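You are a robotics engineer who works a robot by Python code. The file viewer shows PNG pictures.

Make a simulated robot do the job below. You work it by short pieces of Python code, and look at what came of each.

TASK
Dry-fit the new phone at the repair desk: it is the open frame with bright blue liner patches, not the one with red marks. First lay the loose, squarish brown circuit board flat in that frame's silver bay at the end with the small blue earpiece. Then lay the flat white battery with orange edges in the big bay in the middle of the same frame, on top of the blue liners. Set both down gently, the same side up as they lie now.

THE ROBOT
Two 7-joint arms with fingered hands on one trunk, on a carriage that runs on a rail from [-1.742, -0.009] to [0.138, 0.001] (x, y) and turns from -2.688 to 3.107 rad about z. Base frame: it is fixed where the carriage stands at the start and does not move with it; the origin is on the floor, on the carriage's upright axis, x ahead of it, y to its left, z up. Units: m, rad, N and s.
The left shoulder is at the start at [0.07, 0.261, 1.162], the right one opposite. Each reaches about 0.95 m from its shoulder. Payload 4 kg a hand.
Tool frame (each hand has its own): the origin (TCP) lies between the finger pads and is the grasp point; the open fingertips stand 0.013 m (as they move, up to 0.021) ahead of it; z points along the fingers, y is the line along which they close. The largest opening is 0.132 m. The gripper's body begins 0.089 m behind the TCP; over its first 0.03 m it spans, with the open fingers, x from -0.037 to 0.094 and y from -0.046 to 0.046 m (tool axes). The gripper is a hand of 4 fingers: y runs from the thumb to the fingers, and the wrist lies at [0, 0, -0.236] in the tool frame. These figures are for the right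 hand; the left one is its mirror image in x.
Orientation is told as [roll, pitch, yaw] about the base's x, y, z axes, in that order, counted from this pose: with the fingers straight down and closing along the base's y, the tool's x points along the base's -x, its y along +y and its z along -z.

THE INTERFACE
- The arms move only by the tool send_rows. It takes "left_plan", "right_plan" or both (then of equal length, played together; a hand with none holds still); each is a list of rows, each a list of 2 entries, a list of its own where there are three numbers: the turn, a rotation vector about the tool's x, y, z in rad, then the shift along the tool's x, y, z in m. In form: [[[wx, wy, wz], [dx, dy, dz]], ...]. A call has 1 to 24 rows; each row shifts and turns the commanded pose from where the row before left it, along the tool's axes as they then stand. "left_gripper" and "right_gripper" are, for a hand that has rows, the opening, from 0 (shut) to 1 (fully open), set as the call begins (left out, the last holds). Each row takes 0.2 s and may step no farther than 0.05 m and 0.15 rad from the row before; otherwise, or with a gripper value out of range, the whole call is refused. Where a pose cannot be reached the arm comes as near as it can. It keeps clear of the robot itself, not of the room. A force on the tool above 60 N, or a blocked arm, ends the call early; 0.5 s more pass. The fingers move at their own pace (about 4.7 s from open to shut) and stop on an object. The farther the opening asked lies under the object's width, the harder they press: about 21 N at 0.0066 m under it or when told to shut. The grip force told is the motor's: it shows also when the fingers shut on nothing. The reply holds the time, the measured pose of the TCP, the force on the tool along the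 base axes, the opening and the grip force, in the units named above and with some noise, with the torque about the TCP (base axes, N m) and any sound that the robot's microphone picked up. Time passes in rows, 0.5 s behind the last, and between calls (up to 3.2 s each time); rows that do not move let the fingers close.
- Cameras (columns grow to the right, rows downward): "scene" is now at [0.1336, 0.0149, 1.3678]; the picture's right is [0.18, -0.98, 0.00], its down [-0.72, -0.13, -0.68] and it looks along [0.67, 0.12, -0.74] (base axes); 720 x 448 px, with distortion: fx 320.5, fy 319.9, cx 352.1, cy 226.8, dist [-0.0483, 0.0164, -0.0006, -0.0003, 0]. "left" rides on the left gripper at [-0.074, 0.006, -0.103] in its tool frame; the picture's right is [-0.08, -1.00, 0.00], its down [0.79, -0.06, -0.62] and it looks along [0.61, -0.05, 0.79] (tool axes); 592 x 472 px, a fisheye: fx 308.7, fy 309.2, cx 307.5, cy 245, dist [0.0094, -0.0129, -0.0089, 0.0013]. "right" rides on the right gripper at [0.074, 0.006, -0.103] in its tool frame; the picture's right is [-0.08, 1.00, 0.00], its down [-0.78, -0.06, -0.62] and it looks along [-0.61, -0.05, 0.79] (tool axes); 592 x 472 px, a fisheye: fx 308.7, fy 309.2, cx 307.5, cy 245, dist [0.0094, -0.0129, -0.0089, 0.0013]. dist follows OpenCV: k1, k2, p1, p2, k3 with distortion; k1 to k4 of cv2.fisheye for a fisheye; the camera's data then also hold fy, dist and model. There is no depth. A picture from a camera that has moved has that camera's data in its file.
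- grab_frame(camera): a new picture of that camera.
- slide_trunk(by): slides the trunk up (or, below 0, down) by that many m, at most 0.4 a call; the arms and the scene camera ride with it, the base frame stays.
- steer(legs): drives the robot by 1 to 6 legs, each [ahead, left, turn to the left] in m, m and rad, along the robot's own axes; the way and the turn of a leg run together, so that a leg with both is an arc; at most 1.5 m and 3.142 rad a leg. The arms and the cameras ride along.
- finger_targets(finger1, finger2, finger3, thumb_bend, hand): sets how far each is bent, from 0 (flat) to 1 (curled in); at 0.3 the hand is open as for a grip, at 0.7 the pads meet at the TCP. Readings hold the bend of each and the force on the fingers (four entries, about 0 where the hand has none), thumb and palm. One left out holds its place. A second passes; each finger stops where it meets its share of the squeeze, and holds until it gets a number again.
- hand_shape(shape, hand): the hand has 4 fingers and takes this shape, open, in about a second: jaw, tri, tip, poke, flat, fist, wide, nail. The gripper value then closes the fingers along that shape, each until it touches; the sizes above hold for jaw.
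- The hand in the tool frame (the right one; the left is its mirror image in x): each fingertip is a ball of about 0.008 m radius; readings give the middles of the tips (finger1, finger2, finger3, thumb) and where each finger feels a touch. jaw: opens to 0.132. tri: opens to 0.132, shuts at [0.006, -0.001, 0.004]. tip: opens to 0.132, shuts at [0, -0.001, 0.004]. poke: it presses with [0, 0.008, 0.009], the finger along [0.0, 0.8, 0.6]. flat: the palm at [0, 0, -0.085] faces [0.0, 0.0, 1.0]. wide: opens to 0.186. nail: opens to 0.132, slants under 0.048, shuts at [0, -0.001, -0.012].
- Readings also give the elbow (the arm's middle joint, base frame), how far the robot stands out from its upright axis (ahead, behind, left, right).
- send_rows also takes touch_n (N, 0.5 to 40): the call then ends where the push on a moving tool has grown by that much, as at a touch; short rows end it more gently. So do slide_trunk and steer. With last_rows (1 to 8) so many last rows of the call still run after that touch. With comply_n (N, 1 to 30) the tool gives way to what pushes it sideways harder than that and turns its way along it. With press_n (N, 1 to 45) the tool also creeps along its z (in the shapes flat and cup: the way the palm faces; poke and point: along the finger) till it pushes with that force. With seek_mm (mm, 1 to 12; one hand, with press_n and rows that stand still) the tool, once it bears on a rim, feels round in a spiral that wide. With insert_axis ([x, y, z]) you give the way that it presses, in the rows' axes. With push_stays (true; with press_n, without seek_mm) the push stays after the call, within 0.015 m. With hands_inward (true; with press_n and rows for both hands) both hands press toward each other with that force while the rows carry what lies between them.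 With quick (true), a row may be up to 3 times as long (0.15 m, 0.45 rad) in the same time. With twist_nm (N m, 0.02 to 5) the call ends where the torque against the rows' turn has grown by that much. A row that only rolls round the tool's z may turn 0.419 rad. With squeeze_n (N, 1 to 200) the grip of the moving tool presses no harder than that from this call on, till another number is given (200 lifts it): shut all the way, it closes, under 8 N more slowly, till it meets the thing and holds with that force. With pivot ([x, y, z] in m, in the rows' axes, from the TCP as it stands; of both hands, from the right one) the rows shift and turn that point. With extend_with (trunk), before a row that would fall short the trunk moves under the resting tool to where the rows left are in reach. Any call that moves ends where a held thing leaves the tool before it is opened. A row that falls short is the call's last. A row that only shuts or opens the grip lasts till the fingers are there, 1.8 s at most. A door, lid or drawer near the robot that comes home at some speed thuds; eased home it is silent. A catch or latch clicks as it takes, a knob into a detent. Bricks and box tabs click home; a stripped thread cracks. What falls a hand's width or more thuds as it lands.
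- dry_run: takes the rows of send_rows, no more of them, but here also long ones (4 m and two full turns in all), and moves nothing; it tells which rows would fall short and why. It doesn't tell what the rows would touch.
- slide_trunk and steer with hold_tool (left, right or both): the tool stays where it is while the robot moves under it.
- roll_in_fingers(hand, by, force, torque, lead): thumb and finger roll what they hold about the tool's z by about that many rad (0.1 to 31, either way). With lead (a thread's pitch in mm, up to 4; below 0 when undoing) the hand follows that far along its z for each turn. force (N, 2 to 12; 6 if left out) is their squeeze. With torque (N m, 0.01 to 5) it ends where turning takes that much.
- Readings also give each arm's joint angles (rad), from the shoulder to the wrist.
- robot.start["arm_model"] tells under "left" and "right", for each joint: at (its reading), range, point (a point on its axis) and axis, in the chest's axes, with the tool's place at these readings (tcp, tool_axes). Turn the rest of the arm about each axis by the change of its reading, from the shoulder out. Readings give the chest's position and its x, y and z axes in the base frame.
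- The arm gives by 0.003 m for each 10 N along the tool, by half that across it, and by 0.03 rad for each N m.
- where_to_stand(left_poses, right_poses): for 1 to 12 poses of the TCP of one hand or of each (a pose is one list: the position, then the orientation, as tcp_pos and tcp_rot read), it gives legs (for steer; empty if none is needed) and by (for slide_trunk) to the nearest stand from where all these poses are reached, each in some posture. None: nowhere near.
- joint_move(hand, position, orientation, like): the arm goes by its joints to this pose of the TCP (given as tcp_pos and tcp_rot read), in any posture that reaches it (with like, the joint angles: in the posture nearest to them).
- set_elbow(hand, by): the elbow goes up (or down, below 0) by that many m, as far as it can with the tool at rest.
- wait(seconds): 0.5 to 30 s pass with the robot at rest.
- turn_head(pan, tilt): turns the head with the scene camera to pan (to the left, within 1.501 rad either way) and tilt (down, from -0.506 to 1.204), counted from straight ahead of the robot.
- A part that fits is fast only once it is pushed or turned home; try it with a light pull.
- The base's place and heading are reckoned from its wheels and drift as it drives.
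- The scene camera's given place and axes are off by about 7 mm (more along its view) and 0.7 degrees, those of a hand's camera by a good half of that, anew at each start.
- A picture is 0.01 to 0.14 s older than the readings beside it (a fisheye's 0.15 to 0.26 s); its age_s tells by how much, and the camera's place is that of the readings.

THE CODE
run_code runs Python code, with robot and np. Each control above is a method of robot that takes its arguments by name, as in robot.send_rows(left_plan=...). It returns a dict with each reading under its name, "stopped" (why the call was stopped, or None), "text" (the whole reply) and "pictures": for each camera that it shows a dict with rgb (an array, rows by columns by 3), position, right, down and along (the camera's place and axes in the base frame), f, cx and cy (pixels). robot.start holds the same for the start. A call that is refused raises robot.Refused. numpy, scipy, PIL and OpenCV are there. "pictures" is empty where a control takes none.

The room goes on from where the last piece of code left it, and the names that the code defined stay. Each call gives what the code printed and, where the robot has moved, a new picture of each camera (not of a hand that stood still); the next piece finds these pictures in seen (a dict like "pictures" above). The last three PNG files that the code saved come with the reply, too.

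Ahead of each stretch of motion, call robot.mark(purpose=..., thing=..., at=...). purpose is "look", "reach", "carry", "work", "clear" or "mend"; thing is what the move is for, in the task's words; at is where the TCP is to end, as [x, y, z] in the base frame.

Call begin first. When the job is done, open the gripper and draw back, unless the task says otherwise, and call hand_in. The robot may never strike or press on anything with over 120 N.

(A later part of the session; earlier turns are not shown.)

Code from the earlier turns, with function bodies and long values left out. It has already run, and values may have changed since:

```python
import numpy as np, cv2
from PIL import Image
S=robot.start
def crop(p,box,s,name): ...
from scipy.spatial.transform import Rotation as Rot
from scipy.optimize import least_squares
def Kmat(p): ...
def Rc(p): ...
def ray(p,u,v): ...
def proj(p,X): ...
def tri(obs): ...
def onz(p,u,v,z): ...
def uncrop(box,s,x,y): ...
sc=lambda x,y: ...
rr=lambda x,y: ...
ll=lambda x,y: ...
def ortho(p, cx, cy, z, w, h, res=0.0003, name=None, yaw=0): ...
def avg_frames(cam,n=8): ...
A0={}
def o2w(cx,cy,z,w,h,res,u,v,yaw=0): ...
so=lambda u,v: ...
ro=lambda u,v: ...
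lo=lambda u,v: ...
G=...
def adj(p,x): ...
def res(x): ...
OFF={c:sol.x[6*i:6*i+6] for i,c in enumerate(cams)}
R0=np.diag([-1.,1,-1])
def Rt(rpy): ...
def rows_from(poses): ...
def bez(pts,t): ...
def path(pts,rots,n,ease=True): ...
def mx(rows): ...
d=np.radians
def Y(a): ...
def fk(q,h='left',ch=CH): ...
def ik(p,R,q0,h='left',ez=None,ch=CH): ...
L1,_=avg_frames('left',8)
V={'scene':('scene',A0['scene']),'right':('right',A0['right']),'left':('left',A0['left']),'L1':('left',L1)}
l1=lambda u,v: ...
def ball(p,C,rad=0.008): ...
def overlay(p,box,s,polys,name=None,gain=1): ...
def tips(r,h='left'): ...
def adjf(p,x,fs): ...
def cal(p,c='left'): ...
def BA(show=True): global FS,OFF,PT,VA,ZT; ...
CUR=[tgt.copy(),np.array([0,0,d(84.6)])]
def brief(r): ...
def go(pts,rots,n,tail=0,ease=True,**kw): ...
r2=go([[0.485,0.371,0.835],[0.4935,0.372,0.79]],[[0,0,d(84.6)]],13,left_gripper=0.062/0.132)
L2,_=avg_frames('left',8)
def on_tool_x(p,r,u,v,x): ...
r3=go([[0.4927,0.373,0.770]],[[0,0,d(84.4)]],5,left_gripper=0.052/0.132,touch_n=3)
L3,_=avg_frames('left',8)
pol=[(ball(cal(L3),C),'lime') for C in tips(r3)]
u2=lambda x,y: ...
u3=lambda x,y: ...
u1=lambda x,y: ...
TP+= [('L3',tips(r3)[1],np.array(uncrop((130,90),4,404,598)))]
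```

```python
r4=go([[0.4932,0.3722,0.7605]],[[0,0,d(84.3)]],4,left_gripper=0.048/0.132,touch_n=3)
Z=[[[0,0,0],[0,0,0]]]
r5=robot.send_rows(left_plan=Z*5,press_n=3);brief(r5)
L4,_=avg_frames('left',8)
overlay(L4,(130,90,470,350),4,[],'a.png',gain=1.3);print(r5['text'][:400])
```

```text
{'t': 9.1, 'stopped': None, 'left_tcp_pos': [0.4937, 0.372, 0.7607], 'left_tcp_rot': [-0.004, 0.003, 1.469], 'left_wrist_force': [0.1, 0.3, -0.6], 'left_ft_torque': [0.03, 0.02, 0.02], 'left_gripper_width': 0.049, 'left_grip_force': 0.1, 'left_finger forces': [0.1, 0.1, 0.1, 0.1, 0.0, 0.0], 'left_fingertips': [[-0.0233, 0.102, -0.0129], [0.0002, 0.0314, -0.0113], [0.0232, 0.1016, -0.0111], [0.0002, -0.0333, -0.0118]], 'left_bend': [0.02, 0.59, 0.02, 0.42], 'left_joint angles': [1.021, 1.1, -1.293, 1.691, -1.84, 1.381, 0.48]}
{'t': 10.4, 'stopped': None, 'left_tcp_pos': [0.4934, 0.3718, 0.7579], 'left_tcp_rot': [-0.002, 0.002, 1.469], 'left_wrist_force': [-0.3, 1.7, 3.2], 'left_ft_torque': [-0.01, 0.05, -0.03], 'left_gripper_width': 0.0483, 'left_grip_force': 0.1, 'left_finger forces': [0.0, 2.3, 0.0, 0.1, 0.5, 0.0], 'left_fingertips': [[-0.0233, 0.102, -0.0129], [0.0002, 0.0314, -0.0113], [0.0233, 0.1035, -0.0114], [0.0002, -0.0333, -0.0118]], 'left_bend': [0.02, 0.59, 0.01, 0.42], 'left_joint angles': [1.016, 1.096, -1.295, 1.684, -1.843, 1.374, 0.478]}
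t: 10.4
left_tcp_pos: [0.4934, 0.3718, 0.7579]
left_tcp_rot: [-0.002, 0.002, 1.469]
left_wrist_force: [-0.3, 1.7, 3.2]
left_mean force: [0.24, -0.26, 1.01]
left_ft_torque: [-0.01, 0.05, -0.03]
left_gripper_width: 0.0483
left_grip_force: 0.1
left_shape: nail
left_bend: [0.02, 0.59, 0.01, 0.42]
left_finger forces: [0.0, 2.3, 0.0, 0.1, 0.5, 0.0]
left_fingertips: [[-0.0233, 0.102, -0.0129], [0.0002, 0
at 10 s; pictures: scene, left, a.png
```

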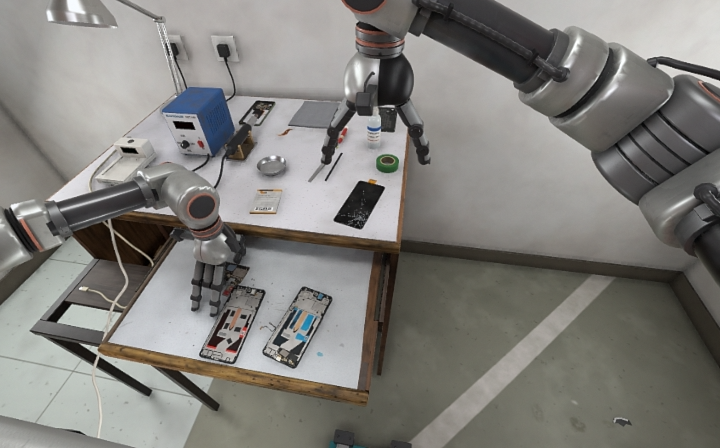

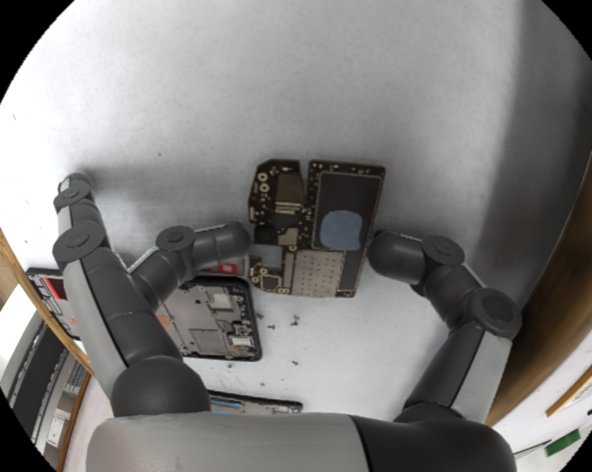

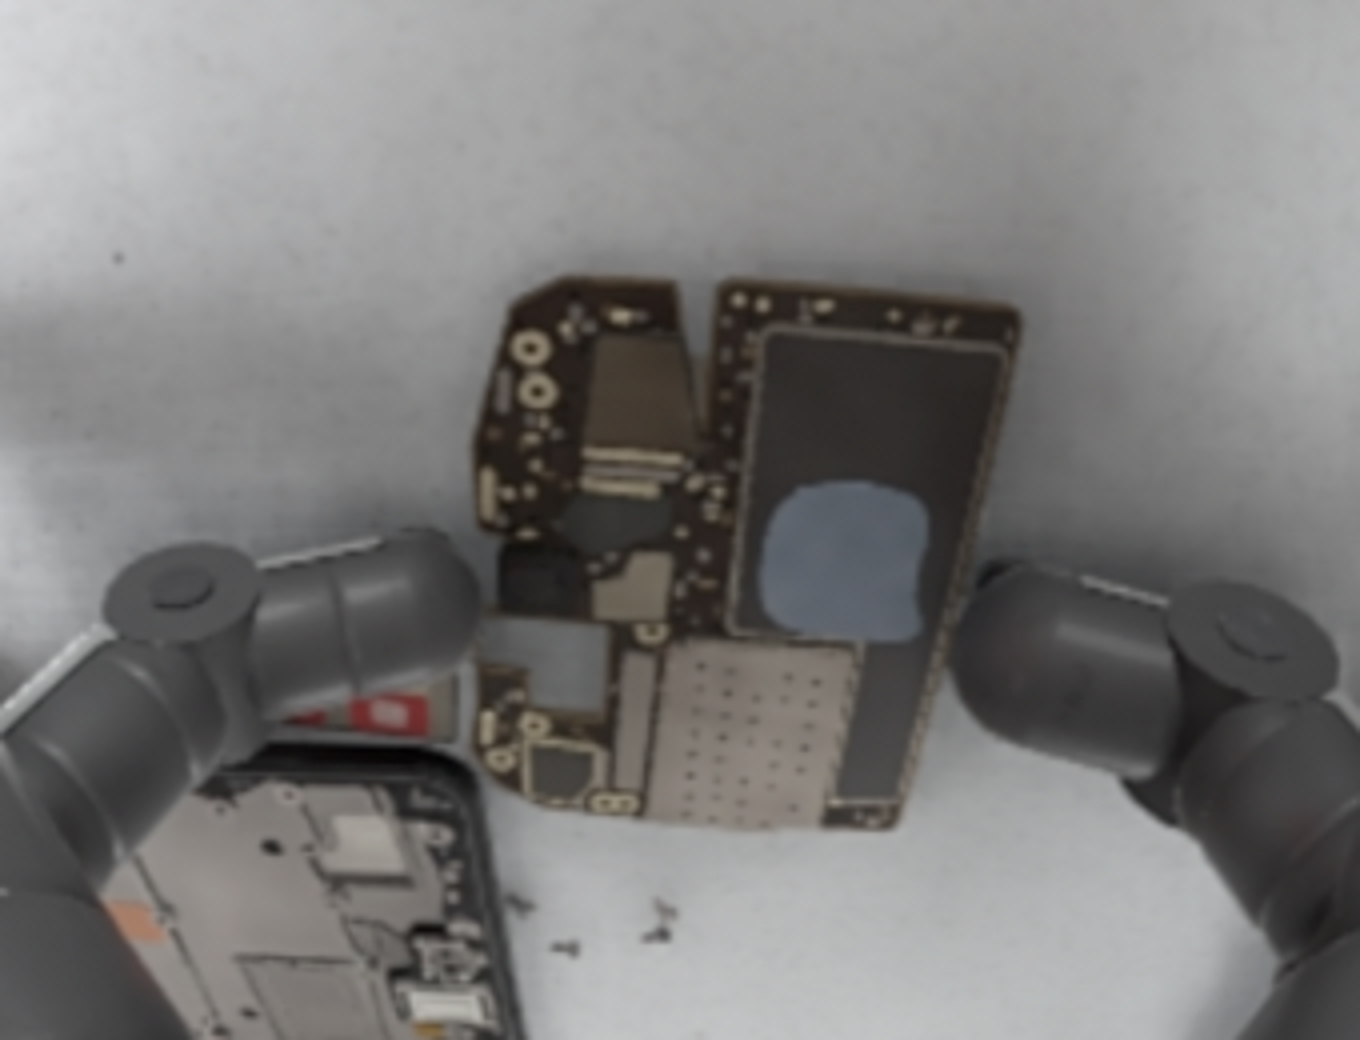

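```python
print([ (k,v) for k,v in r5.items() if 'touch' in k])
r6=robot.send_rows(left_plan=Z*6,left_gripper=0,squeeze_n=5,press_n=3);brief(r6)
print([ (k,v) for k,v in r6.items() if 'touch' in k or 'sound' in k])
L5,_=avg_frames('left',8)
overlay(L5,(130,90,470,350),4,[],'a.png',gain=1.3);
```

```text
[('left_touch', [None, [-0.0007, 0.0276, -0.0027], None, [-0.0019, -0.0267, -0.0034]])]
{'t': 12.2, 'stopped': None, 'left_tcp_pos': [0.4927, 0.372, 0.7586], 'left_tcp_rot': [0.015, 0.003, 1.466], 'left_wrist_force': [-1.3, 0.8, 3.9], 'left_ft_torque': [0.07, 0.39, 0.03], 'left_gripper_width': 0.0417, 'left_grip_force': 4.8, 'left_finger forces': [2.2, 7.0, 2.2, 0.0, 7.1, 0.0], 'left_fingertips': [[-0.023, 0.0958, -0.0073], [0.0006, 0.0299, -0.0117], [0.0233, 0.096, -0.0053], [0.0004, -0.0301, -0.0127]], 'left_bend': [0.07, 0.61, 0.07, 0.44], 'left_joint angles': [1.019, 1.089, -1.297, 1.674, -1.833, 1.393, 0.471]}
[('left_touch', [[-0.0223, 0.0959, 0.0002], [0.0023, 0.0276, -0.0037], [0.0235, 0.0959, -0.0009], [-0.0011, -0.0242, -0.0045]])]
at 12 s; pictures: scene, left, a.png
```

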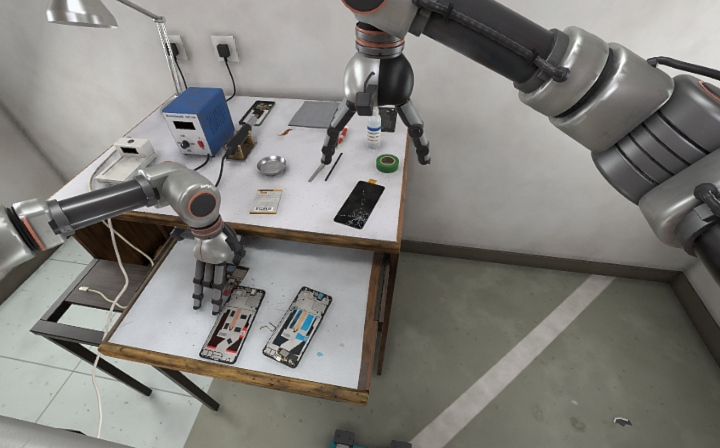

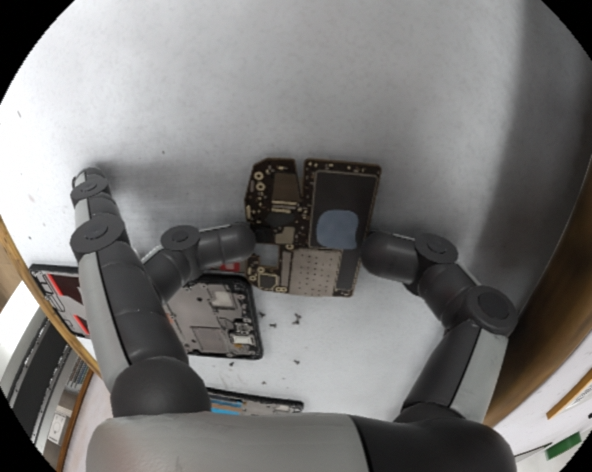

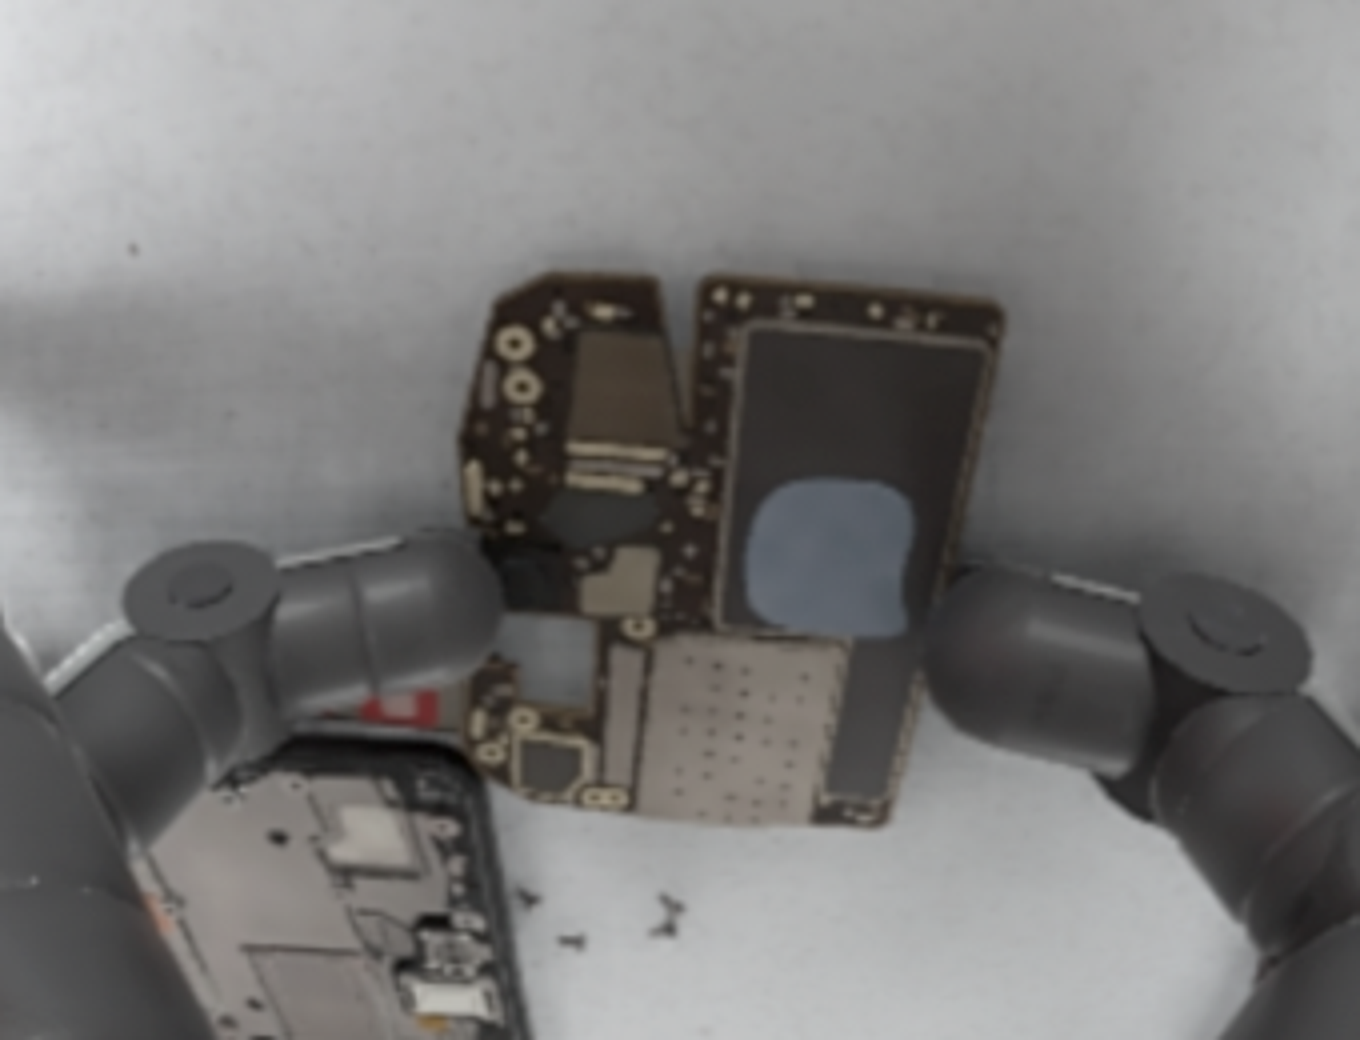

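```python
robot.mark(purpose="carry",thing="brown circuit board",at=[0.448,0.168,0.763])
CUR[0][2]=0.7575
r7=go([[0.4925,0.3722,0.775],[0.488,0.3722,0.793]],[[0,0,d(84.3)]],7)
L6,_=avg_frames('left',8)
print([ (k,v) for k,v in r7.items() if 'touch' in k or 'sound' in k])
overlay(L6,(130,90,470,350),4,[],'a.png',gain=1.3);
```

```text
{'t': 13.9, 'stopped': None, 'left_tcp_pos': [0.4889, 0.3712, 0.7931], 'left_tcp_rot': [0.001, -0.002, 1.467], 'left_wrist_force': [1.0, -0.5, 0.5], 'left_ft_torque': [0.01, 0.02, 0.01], 'left_gripper_width': 0.0415, 'left_grip_force': 4.7, 'left_finger forces': [0.0, 7.4, 0.0, 0.0, 9.3, 0.1], 'left_fingertips': [[-0.0241, 0.0916, -0.0027], [0.0004, 0.0287, -0.0109], [0.0233, 0.0921, -0.0029], [0.0004, -0.0301, -0.0127]], 'left_bend': [0.12, 0.61, 0.12, 0.45], 'left_joint angles': [1.058, 1.126, -1.269, 1.745, -1.813, 1.449, 0.501]}
[('left_touch', [None, [-0.0014, 0.0272, -0.003], None, [0.0009, -0.0242, -0.0038]])]
at 14 s; pictures: scene, left, a.png
```

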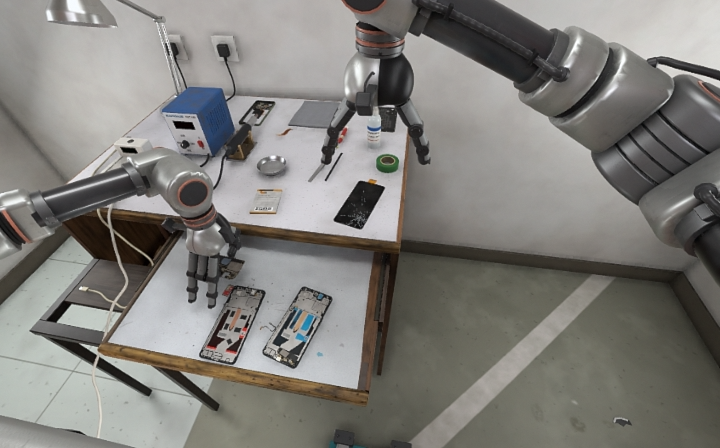

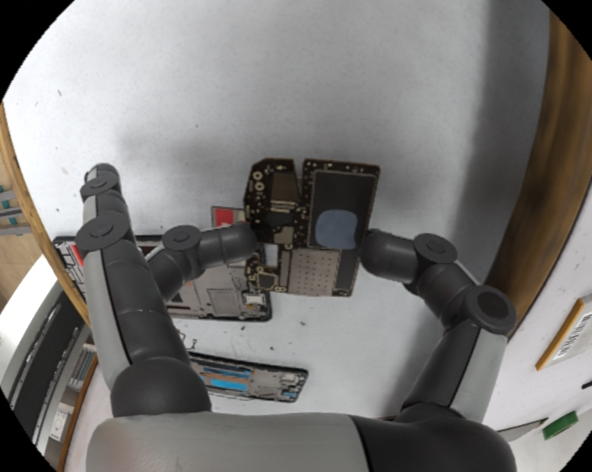

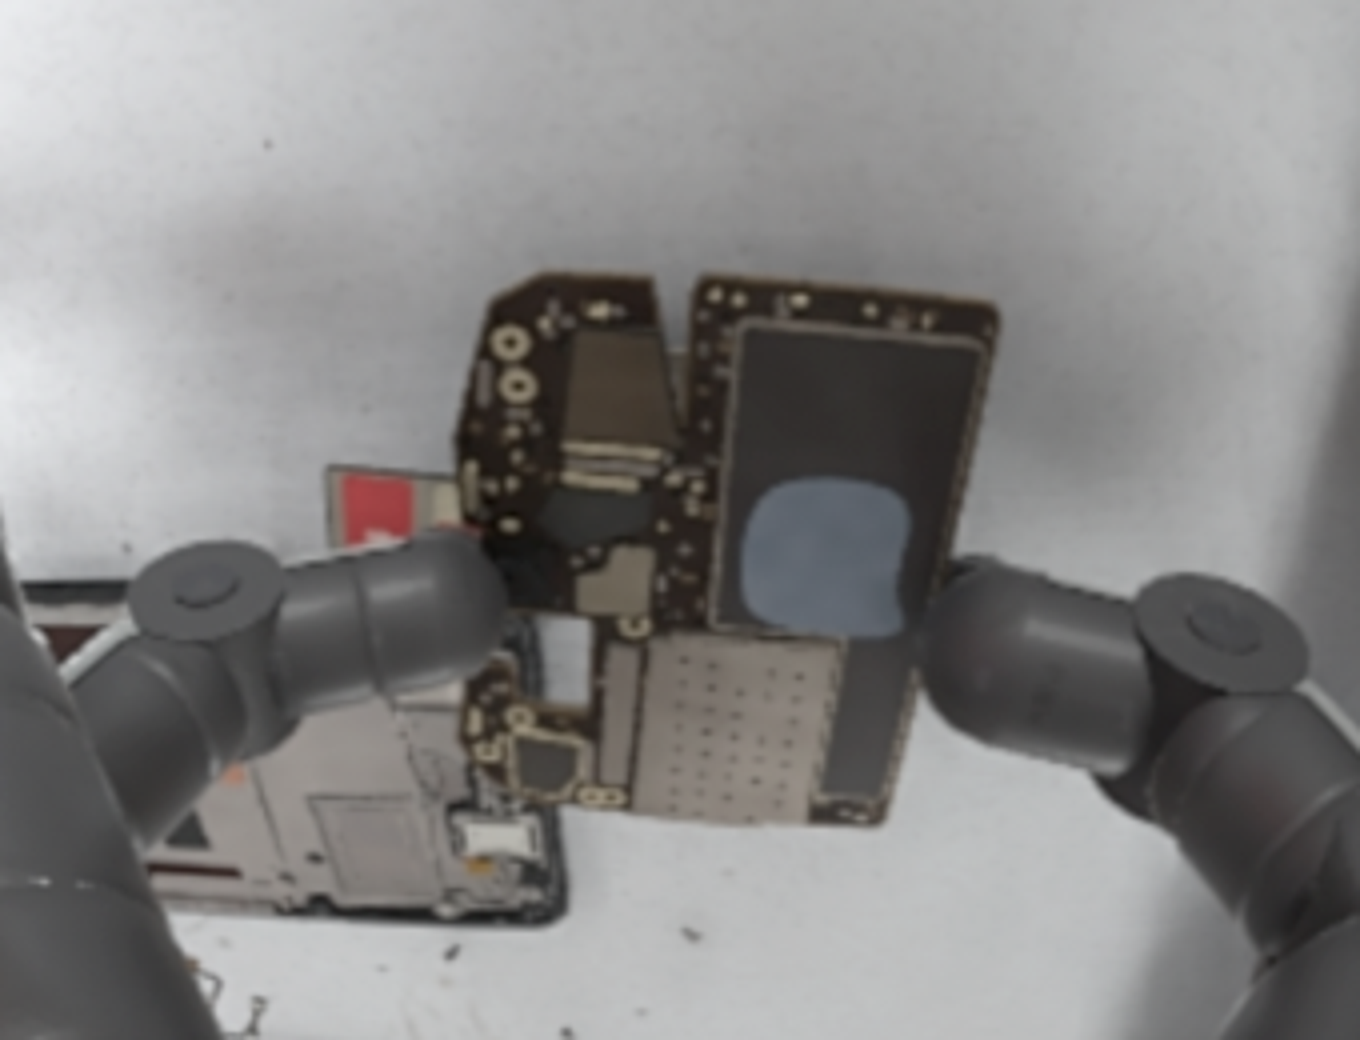

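```python
def trap(n,k=4):
    v=np.minimum(1,np.minimum((np.arange(n)+1)/k,(n-np.arange(n))/k));return np.r_[0,np.cumsum(v)/v.sum()]
end=np.array([0.452,0.218,0.802]);er=np.array([0,0,d(-92)])
poses=[(bez([CUR[0],[0.455,0.31,0.81],end],t),Rt(bez([CUR[1],er],t))) for t in trap(24,4)]
rowsC=rows_from(poses);print(mx(rowsC))
print(robot.dry_run(left_plan=rowsC)['text'])
def toolcam(p,c='left'):
    # the left camera, calibrated, in tool-down coordinates (base axes at yaw 0, origin at TCP)
    q=dict(p);R=Rt(r7['left_tcp_rot']);M=R0@R.T
    q['position']=M@(L6['position']-np.array(r7['left_tcp_pos']))
    for k in ['right','down','along']: q[k]=M@L6[k]
    return q
print({k:toolcam(L6)[k] for k in ['position','right','down','along']})
print(A0['left']['position']-np.array(S['left_tcp_pos']),A0['left']['right'],A0['left']['along'])
fs=[robot.grab_frame(camera='left') for _ in range(3)]
for f in fs: print(f.keys(),f['pictures']['left']['position'],f['pictures']['left']['along'],f['pictures']['left']['age_s'])
print(r7['pictures']['left']['position'] if r7['pictures'] else None)
```

```text
(np.float64(0.14652454625076253), np.float64(0.008526722077210924))
every row is in reach
left fingertips at the last pose, as now bent (base frame): [[0.543, 0.191, 0.805], [0.481, 0.217, 0.813], [0.545, 0.237, 0.805], [0.422, 0.219, 0.814]]
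{'position': array([0.0743, 0.0081, 0.1029]), 'right': array([ 0.078 , -0.997 ,  0.0014]), 'down': array([-0.7852, -0.0605,  0.6163]), 'along': array([-0.6144, -0.0491, -0.7875])}
[0.0738 0.0056 0.1033] [ 0.0775 -0.997  -0.0004] [-0.6155 -0.0476 -0.7867]
dict_keys(['stopped', 'text', 'taken', 'pictures']) [0.4886 0.4457 0.8962] [-0.0154 -0.6145 -0.7888] 0.226
dict_keys(['stopped', 'text', 'taken', 'pictures']) [0.4886 0.4457 0.8962] [-0.0154 -0.6145 -0.7888] 0.226
dict_keys(['stopped', 'text', 'taken', 'pictures']) [0.4886 0.4457 0.8962] [-0.0154 -0.6145 -0.7888] 0.226
None
at 14 s; pictures: scene
```

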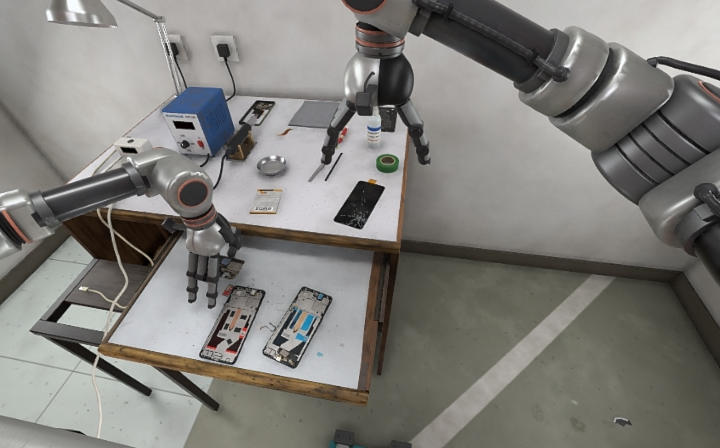

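```python
r8=robot.send_rows(left_plan=rowsC);brief(r8);CUR[0]=end.copy();CUR[1]=er.copy()
print([ (k,v) for k,v in r8.items() if 'touch' in k or 'sound' in k])
```

```text
{'t': 19.0, 'stopped': None, 'left_tcp_pos': [0.4526, 0.2187, 0.8022], 'left_tcp_rot': [-0.001, 0.002, -1.605], 'left_wrist_force': [0.2, 0.3, 0.3], 'left_ft_torque': [0.02, -0.01, -0.02], 'left_gripper_width': 0.0415, 'left_grip_force': 4.5, 'left_finger forces': [0.1, 6.8, 0.1, 0.0, 8.3, 0.0], 'left_fingertips': [[-0.0241, 0.0916, -0.0027], [0.0004, 0.0287, -0.0109], [0.0233, 0.0921, -0.0029], [0.0004, -0.0301, -0.0127]], 'left_bend': [0.12, 0.61, 0.12, 0.45], 'left_joint angles': [1.215, 0.853, -1.468, 1.915, -1.845, 1.496, -2.115]}
[('left_touch', [None, [-0.0018, 0.0276, -0.003], None, [0.0009, -0.0232, -0.0043]])]
at 19 s; pictures: scene, left
```

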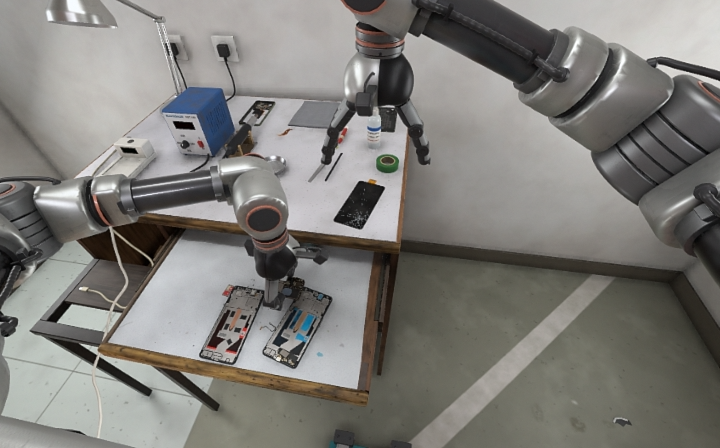

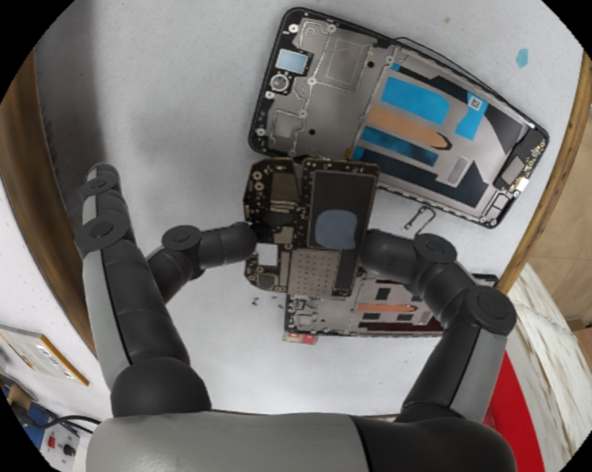

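```python
L7,_=avg_frames('left',10)
overlay(L7,(230,0,570,240),4,[],'a.png',gain=1.3)
ortho(cal(L7),0.395,0.178,0.760,0.10,0.19,0.00015,'b.png',yaw=d(-12.5));
```

```text
at 19 s; pictures: a.png, b.png
```

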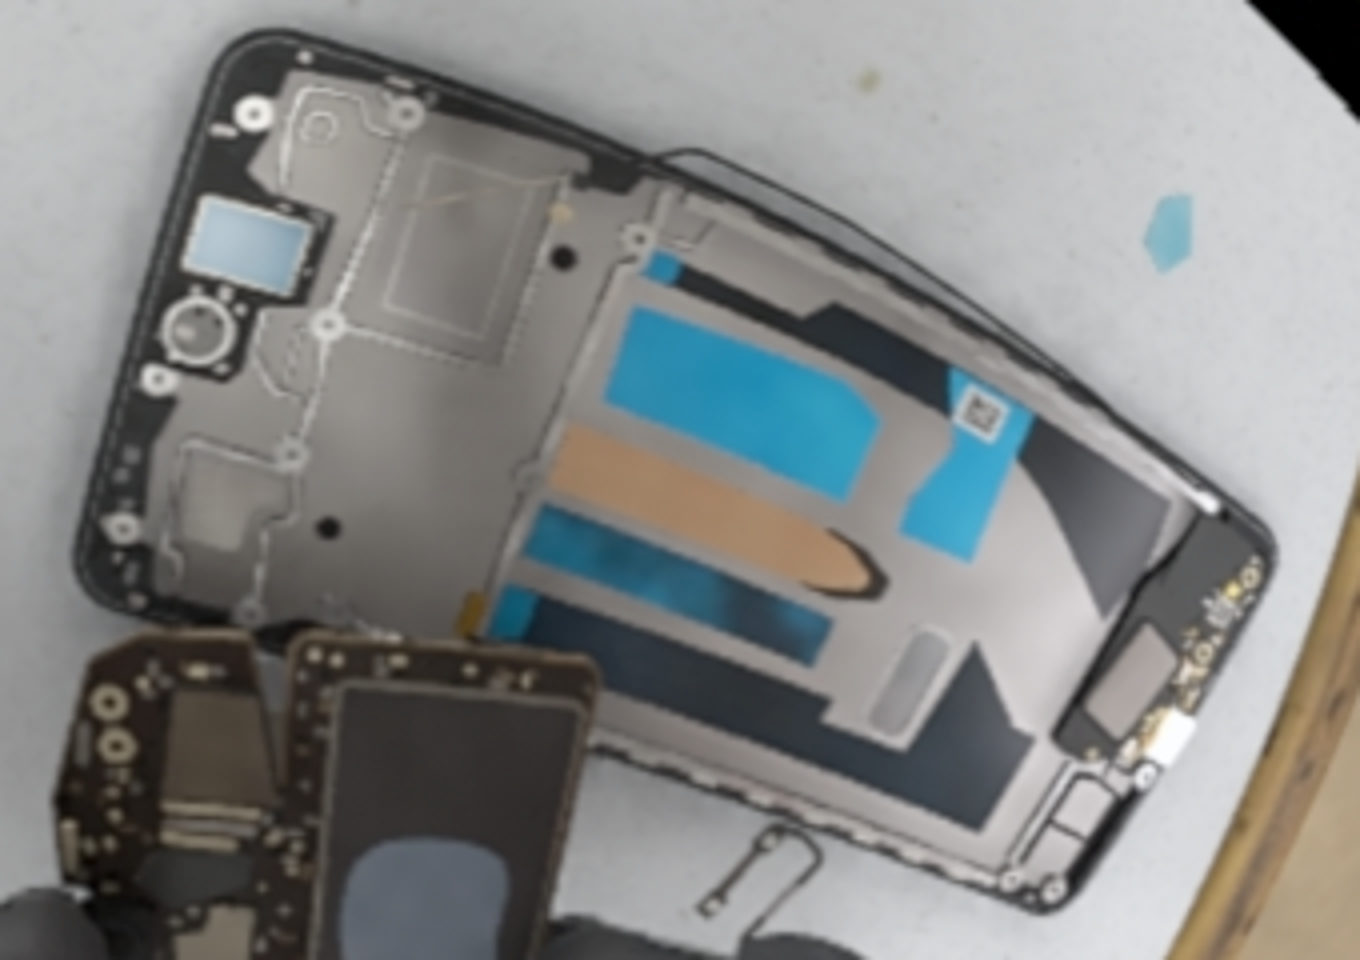

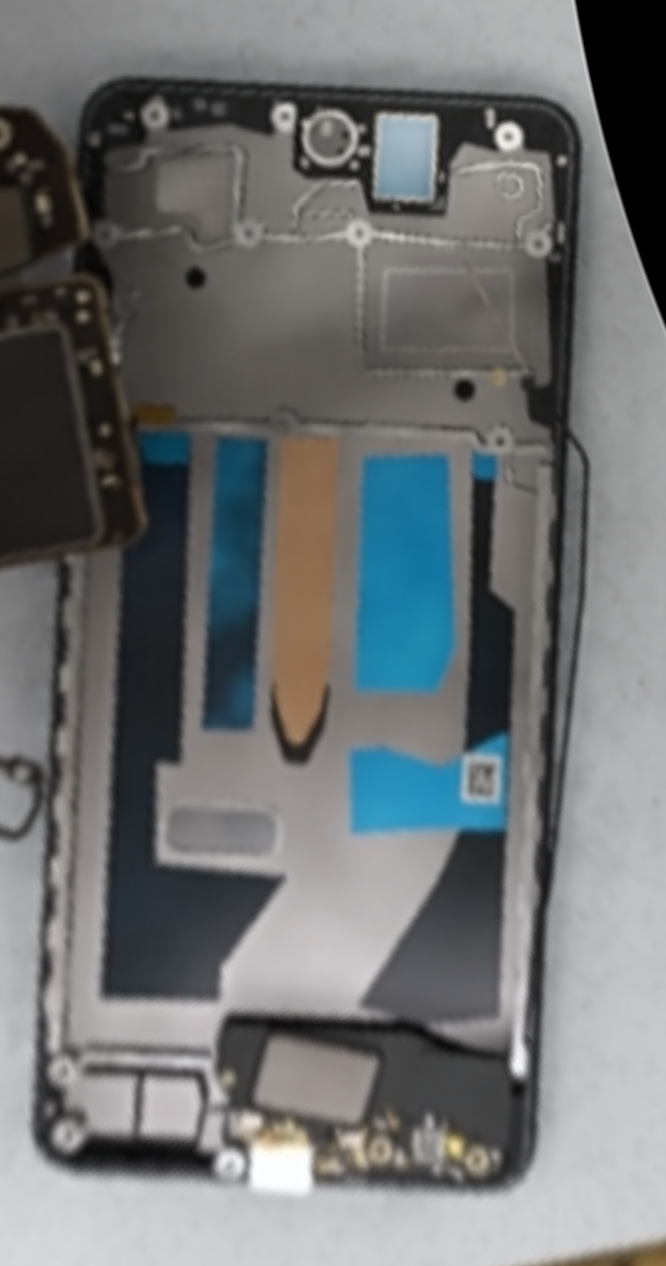

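```python
V['L7']=('left',L7);V['L4']=('left',L4)
u7=lambda x,y:('L7',np.array(uncrop((230,0),4,x,y)))
u4=lambda x,y:('L4',np.array(uncrop((130,90),4,x,y)))
for k,uv in {'ear':(249,245),'dotb':(328,528),'dotb2':(563,258),'t_blue':(1170,232),'t_spot2':None}.items():
    if uv: G[k].append(u7(*uv))
G['t_s10']=[u7(868,80),so(1194,597),lo(1158,531),l1(1148,584)]
G['qr']=[u7(982,411),so(1064,673),lo(1035,607)]
G['oval']=[u7(910,682),so(927,676),lo(902,608),l1(906,668)]
for k,uv in {'ring1':(531,347),'ring2':(537,390),'ring3':(533,724),'ring4':(501,757),'ring5':(651,630),'t_s9':(118,258),'dotr':(271,847),'dotr2':(247,1014)}.items(): G[k].append(u4(*uv))
ZPRI=0.7578
BA()
```

```text
cost 78.23887827903603 356 zt 0.7575849408002808 0.0004320373728765715 {'scene': np.float64(-0.0015161233152912626), 'right': np.float64(-0.0012199252422135723), 'left': np.float64(-0.004398570816463716)}
[[-0.0045  0.0041 -0.0009 -0.0013 -0.0027  0.0128]
 [ 0.0008 -0.0003  0.003   0.0044  0.0021  0.0015]
 [-0.0009 -0.0001 -0.0042 -0.0036  0.0005 -0.0006]]
[[-0.0003  0.0003 -0.     -0.0002 -0.0004  0.0018]
 [ 0.0002 -0.0001  0.0002  0.002   0.001   0.0007]
 [ 0.0007 -0.      0.0005  0.0009 -0.001   0.001 ]
 [-0.0013 -0.0008 -0.0016 -0.0067 -0.0101  0.0116]
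 [-0.0002  0.0017 -0.0013 -0.0002 -0.0001 -0.0008]
 [ 0.0009 -0.0006  0.0008  0.0017  0.001  -0.0008]
 [-0.0014  0.0001 -0.0006 -0.0008  0.0055 -0.0104]
 [-0.0004 -0.      0.0009  0.0025  0.0026 -0.0007]]
[array([-2.7, -1.6]), array([ 0.1, -0.6]), array([-0.8, -1.6]), array([ 0., -0.]), array([3.3, 2.5]), array([2.3, 0.7]), array([-0.3, -0.1])]
t_spot1 [0.4813 0.2677 0.7577] [0.2, 0.1, 0.1, 0.2, 0.0, 0.1]
t_spot2 [0.4547 0.2338 0.7575] [0.3, 0.3, 0.1, 0.2, 0.2]
t_spot3 [0.4354 0.262  0.7579] [0.0, 0.2, 0.3, 0.2, 0.3]
t_blue [0.3442 0.1264 0.7577] [0.4, 0.3, 0.1, 0.2]
t_grey [0.3693 0.0883 0.7575] [0.1, 0.3, 0.2]
t_s4 [0.4066 0.1054 0.7574] [0.2, 0.0, 0.2]
t_s5 [0.3187 0.3741 0.7577] [0.2, 0.2, 0.2]
t_s6 [0.3542 0.4478 0.7577] [0.2, 0.3, 0.3]
ear [0.4638 0.152  0.762 ] [0.5, 0.4, 0.2, 0.2, 0.3]
dotb [0.4526 0.1871 0.7589] [0.3, 0.5, 0.3, 0.4, 0.4]
dotr [0.4328 0.3319 0.7593] [0.1, 0.1, 0.1, 0.1, 0.2, 0.0, 0.2]
dotr2 [0.4166 0.2912 0.7596] [0.1, 0.2, 0.3, 0.1, 0.3, 0.2, 0.3]
dotb2 [0.428  0.1506 0.7593] [0.4, 0.3, 0.4, 0.3]
sim [0.4409 0.3598 0.7583] [0.2, 0.1, 0.1, 0.1]
pad [0.5059 0.3761 0.7601] [0.2, 0.1, 0.0]
bc1 [0.5214 0.4039 0.7599] [0.2, 0.1, 0.1]
bc2 [0.5144 0.3333 0.7585] [0.3, 0.1, 0.1]
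sq1 [0.3929 0.2996 0.7602] [0.1, 0.1, 0.0]
sq2 [0.3387 0.3067 0.76  ] [0.1, 0.1, 0.1]
tipb [0.3782 0.1855 0.7595] [0.3, 0.0, 0.2]
batt [0.6201 0.3596 0.8295] [0.6, 0.7, 0.3]
flex [0.7843 0.0835 0.8278] [0.2, 0.1]
batt2 [0.6297 0.2953 0.8301] [0.3, 0.1]
t_s7 [0.5262 0.3481 0.7573] [0.5, 0.2, 0.1]
t_s8 [0.4702 0.2411 0.7574] [0.2, 0.1, 0.2]
t_s9 [0.4357 0.4131 0.7572] [0.5, 0.3, 0.2, 0.1]
ring1 [0.4759 0.4006 0.7576] [0.1, 0.1, 0.2, 0.1]
ring2 [0.4761 0.3962 0.7581] [0.1, 0.0, 0.1, 0.1]
ring3 [0.471  0.3526 0.7579] [0.4, 0.1, 0.1, 0.2]
ring4 [0.4664 0.3475 0.7582] [0.1, 0.1, 0.2, 0.1]
ring5 [0.4855 0.3668 0.7584] [0.0, 0.1, 0.2, 0.2]
t_s10 [0.393  0.1204 0.7578] [0.2, 0.3, 0.1, 0.4]
qr [0.3704 0.1595 0.7604] [0.2, 0.4, 0.3]
oval [0.3705 0.1995 0.7603] [0.2, 0.3, 0.5, 0.1]
at 19 s; pictures: none, as the robot has not moved
```

```python
FY=d(-14.4);FC=np.array([0.446,0.1655])
imF=ortho(VA['L7'],FC[0],FC[1],0.7615,0.09,0.075,0.0001,yaw=FY)
imB=ortho(VA['L4'],0.4925,0.3712,0.7586,0.09,0.075,0.0001,yaw=d(174.2))
def grid(im,step=50):
    im=(255*(im/255.)**(1/1.3)).astype(np.uint8);o=im.copy()
    for u in range(0,im.shape[1],step): cv2.line(o,(u,0),(u,im.shape[0]),(0,255,0),1)
    for v in range(0,im.shape[0],step): cv2.line(o,(0,v),(im.shape[1],v),(0,255,0),1)
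    return cv2.addWeighted(im,0.8,o,0.2,0)
Image.fromarray(grid(imF)).save('a.png');Image.fromarray(grid(imB)).save('b.png')
```

```text
at 19 s; pictures: a.png, b.png
```

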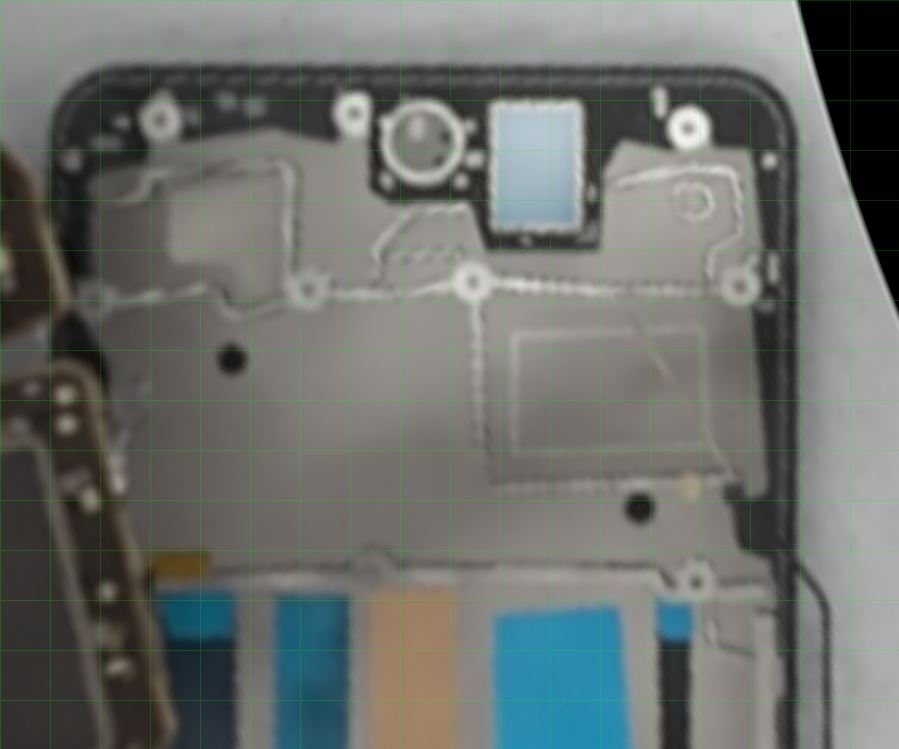

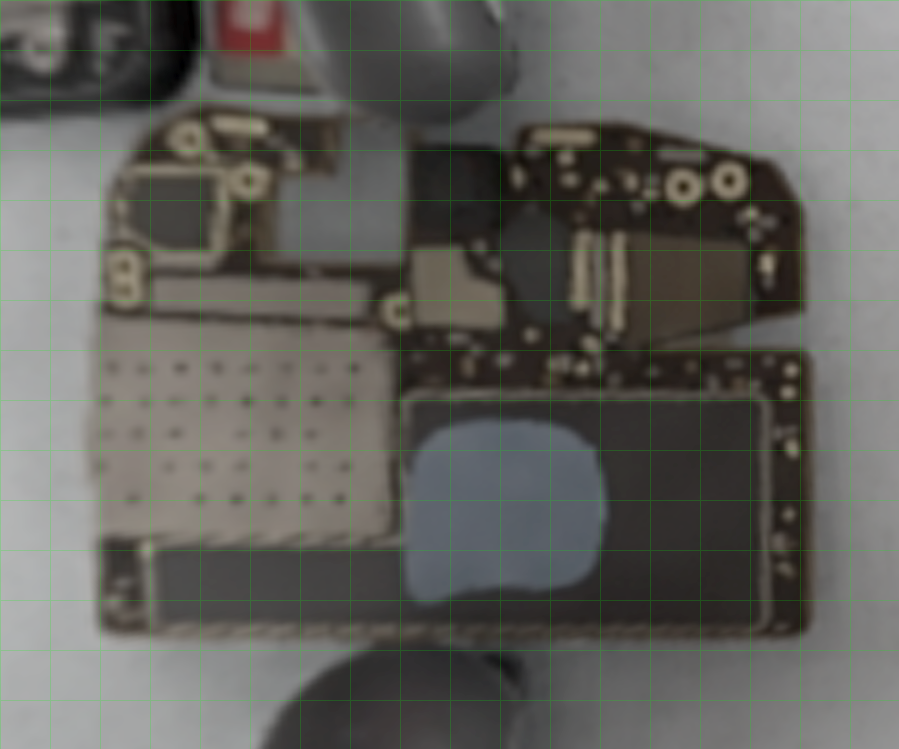

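```python
def T(R,p): M=np.eye(4);M[:3,:3]=R;M[:3,3]=p;return M
def Rz(a): return Rot.from_euler('z',a).as_matrix()
def Tc(p):
    U,_,Vt=np.linalg.svd(Rc(p));return T(U@Vt,p['position'])
def setT(p,M):
    q=dict(p);q['position']=M[:3,3].copy();q['right'],q['down'],q['along']=M[:3,:3].T;return q
inv=np.linalg.inv
def ap(M,X): return np.atleast_2d(X)@M[:3,:3].T+M[:3,3]
# nominal mount + fitted offset
Mn=Tc({'position':np.array([-0.074,0.006,-0.103]),'right':np.array([-0.0772,-0.997,0]),'down':np.array([0.785,-0.0608,-0.6165]),'along':np.array([0.6147,-0.0476,0.7873])})
MT=Mn@T(Rot.from_rotvec(OFF['left'][3:]).as_matrix(),OFF['left'][:3])
TB0=T(Rz(d(174.2)),[0.4925,0.3712,0.7586])      # board frame as it lay
TF=T(Rz(FY),[FC[0],FC[1],0.7615])
b4=[(531,347),(537,390),(533,724),(501,757),(651,630),(1022,310),(897,828),(738,299),(894,316),(614,803)]
b6=[(510,343),(518,386),(519,718),(489,752),(635,627),(1000,302),(885,824),(715,294),(870,311),(602,798)]
BP=ap(inv(TB0),[onz(VA['L4'],*uncrop((130,90),4,*q),0.7586) for q in b4])
def gray(p): return cv2.GaussianBlur(np.log(p['rgb'].astype(np.float32).mean(2)+15),(0,0),0.8)
from scipy.ndimage import map_coordinates
def samp(g,uv): return map_coordinates(g,[uv[:,1],uv[:,0]],order=1,mode='nearest')
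def hp(p):
    g=gray(p);return g-cv2.GaussianBlur(g,(0,0),4)
def align(ref,X,p,Tcam0,sig=(0.003,0.02)):
    # ref: calibrated view in the object's frame, X: its points; finds the camera pose of p in that frame
    t=samp(hp(ref),proj(ref,X));g=hp(p);x=np.zeros(6)
    for blur in [2.5,1.2,0]:
        gb=cv2.GaussianBlur(g,(0,0),blur) if blur else g
        tb=samp(cv2.GaussianBlur(hp(ref),(0,0),blur),proj(ref,X)) if blur else t
        c=X.mean(0)
        def M(x): return T(np.eye(3),c+x[:3])@T(Rot.from_rotvec(x[3:]).as_matrix(),[0,0,0])@T(np.eye(3),-c)@Tcam0
        def f(x):
            s=samp(gb,proj(setT(p,M(x)),X));return np.r_[(s/s.std()-tb/tb.std())*np.sqrt(1500/len(X)),x[:3]/sig[0],x[3:]/sig[1]]
        def J(x): return np.array([(f(x+e)-f(x-e))/(2*e.sum()) for e in np.diag([1e-4]*3+[2e-3]*3)]).T
        s=least_squares(f,x,jac=J,x_scale=[1e-3]*3+[1e-2]*3);x=s.x
    print('ncc',round(np.corrcoef(samp(g,proj(setT(p,M(x)),X)),t)[0,1],3),x)
    return M(x)
refB=setT(VA['L4'],inv(TB0)@Tc(VA['L4']))
aa,bb=np.meshgrid(np.arange(-0.0245,0.021,0.0005),np.arange(-0.033,0.033,0.0005));XB=np.c_[aa.ravel(),bb.ravel(),np.zeros(aa.size)]
XB=XB[~((np.abs(XB[:,1])<0.015)&((XB[:,0]>0.016)|(XB[:,0]<-0.021)))]
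CB=align(refB,XB,cal(L7),T(np.eye(3),[-0.002,0,0])@Tc(refB))
def show(M,n=''): print(n,M[:3,3],np.degrees(Rot.from_matrix(M[:3,:3]).as_euler('xyz')))
T0=T(R0,[0,0,0])
show(T0@MT@inv(CB),'board in tool-down axes');show(T0@MT@inv(Tc(refB)),'before the pinch')
Ttrue=Tc(VA['L7'])@inv(MT);show(Ttrue@T0,'tool by vision');print(CUR[0],np.degrees(CUR[1]))
TBgoal=TF@T(np.eye(3),[0.0018,0.0029,0.0012])
show(TBgoal@CB@inv(MT)@T0,'tool goal, board level')
```

```text
ncc 0.947 [-0.     -0.      0.0008 -0.0014 -0.0188 -0.0056]
board in tool-down axes [-0.0021  0.0028  0.0014] [ 0.0375  0.8773 90.2564]
before the pinch [-0.002   0.0007  0.0023] [-0.0427 -0.1995 89.9371]
tool by vision [0.4521 0.2179 0.801 ] [ -0.0463   0.1845 -91.3153]
[0.452 0.218 0.802] [  0.   0. -92.]
tool goal, board level [0.4453 0.1666 0.7612] [   0.8775   -0.0336 -104.6564]
at 19 s; pictures: none, as the robot has not moved
```

```python
robot.mark(purpose="carry",thing="brown circuit board",at=[0.4452,0.1667,0.762])
rr1=np.array([d(3.2),0,d(-105.2)])
r9=go([[0.446,0.172,0.797],[0.4452,0.1667,0.771]],[rr1,rr1],10)
refF=setT(VA['L7'],inv(TF)@Tc(VA['L7']))
aa,bb=np.meshgrid(np.arange(-0.108,-0.035,0.0006),np.arange(-0.030,0.012,0.0006));XF=np.c_[aa.ravel(),bb.ravel(),np.full(aa.size,-0.0018)]
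```

```text
{'t': 21.3, 'stopped': None, 'left_tcp_pos': [0.4452, 0.1663, 0.7715], 'left_tcp_rot': [0.052, 0.0, -1.84], 'left_wrist_force': [-0.5, 0.8, -0.2], 'left_ft_torque': [0.01, -0.01, 0.01], 'left_gripper_width': 0.0415, 'left_grip_force': 5.5, 'left_finger forces': [0.0, 6.6, 0.0, 0.0, 8.0, 0.0], 'left_fingertips': [[-0.0241, 0.0916, -0.0027], [0.0004, 0.0287, -0.0109], [0.0233, 0.0921, -0.0029], [0.0004, -0.0301, -0.0127]], 'left_bend': [0.12, 0.61, 0.12, 0.45], 'left_joint angles': [1.199, 0.735, -1.538, 1.922, -1.948, 1.435, -2.204]}
at 21 s; pictures: scene, left
```

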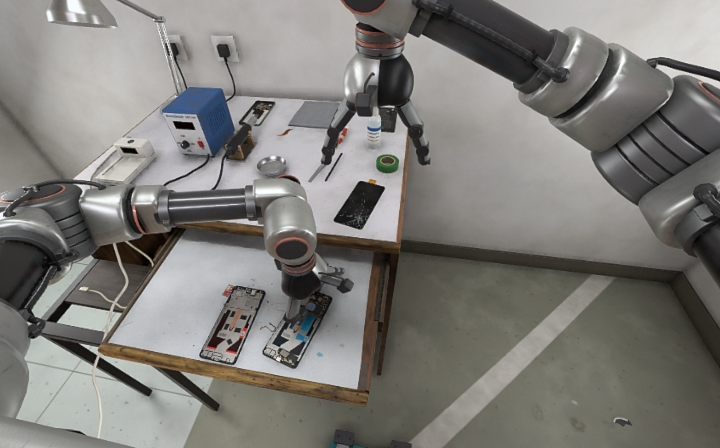

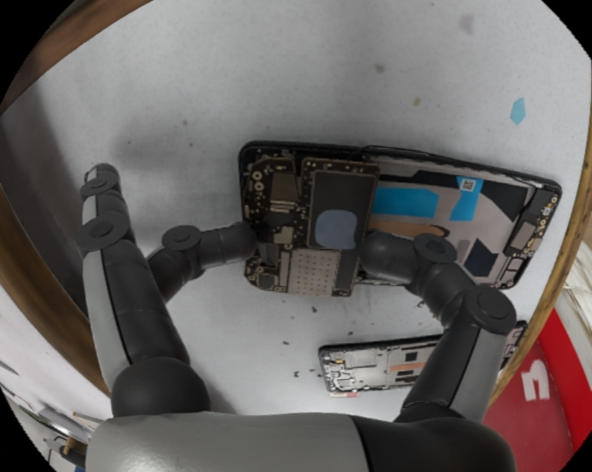

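```python
L8,_=avg_frames('left',10)
CB=align(refB,XB,cal(L8),CB)
Tg=Tc(VA['L7'])@inv(Tc(cal(L7)))@Tc(cal(L8))
uv=proj(setT(cal(L8),inv(TF)@Tg),XF);ok=(uv[:,1]<225)|((uv[:,0]>468)&(uv[:,1]<268))
CF=align(refF,XF[ok],cal(L8),inv(TF)@Tg,sig=(0.002,0.003))
show(CF@inv(CB),'board in frame (goal 0.0018 0.0029)')
def rrect(x0,x1,y0,y1,r,z):
    P=[]
    for cx,cy,a in [(x1-r,y1-r,0),(x0+r,y1-r,90),(x0+r,y0+r,180),(x1-r,y0+r,270)]:
        for t in np.linspace(0,90,8): P.append([cx+r*np.cos(d(a+t)),cy+r*np.sin(d(a+t)),z])
    P.append(P[0]);P=np.array(P)
    return np.vstack([np.linspace(a,b,8) for a,b in zip(P[:-1],P[1:])])
FO=rrect(-0.133,0.031,-0.0348,0.040,0.008,0)
pF=setT(cal(L8),CF)
overlay(L8,(225,125,575,310),4,[(proj(pF,FO),'lime')],'a.png',gain=1.8)
overlay(L8,(225,125,405,310),7,[(proj(pF,FO),'lime')],'b.png',gain=2.0);
```

```text
ncc 0.886 [-0.0001  0.     -0.      0.0025 -0.0005  0.0005]
ncc 0.951 [-0.0017  0.0003  0.0018 -0.0007  0.0029 -0.0195]
board in frame (goal 0.0018 0.0029) [0.0012 0.0021 0.013 ] [ 0.0707 -2.0044 -1.2808]
at 21 s; pictures: a.png, b.png
```

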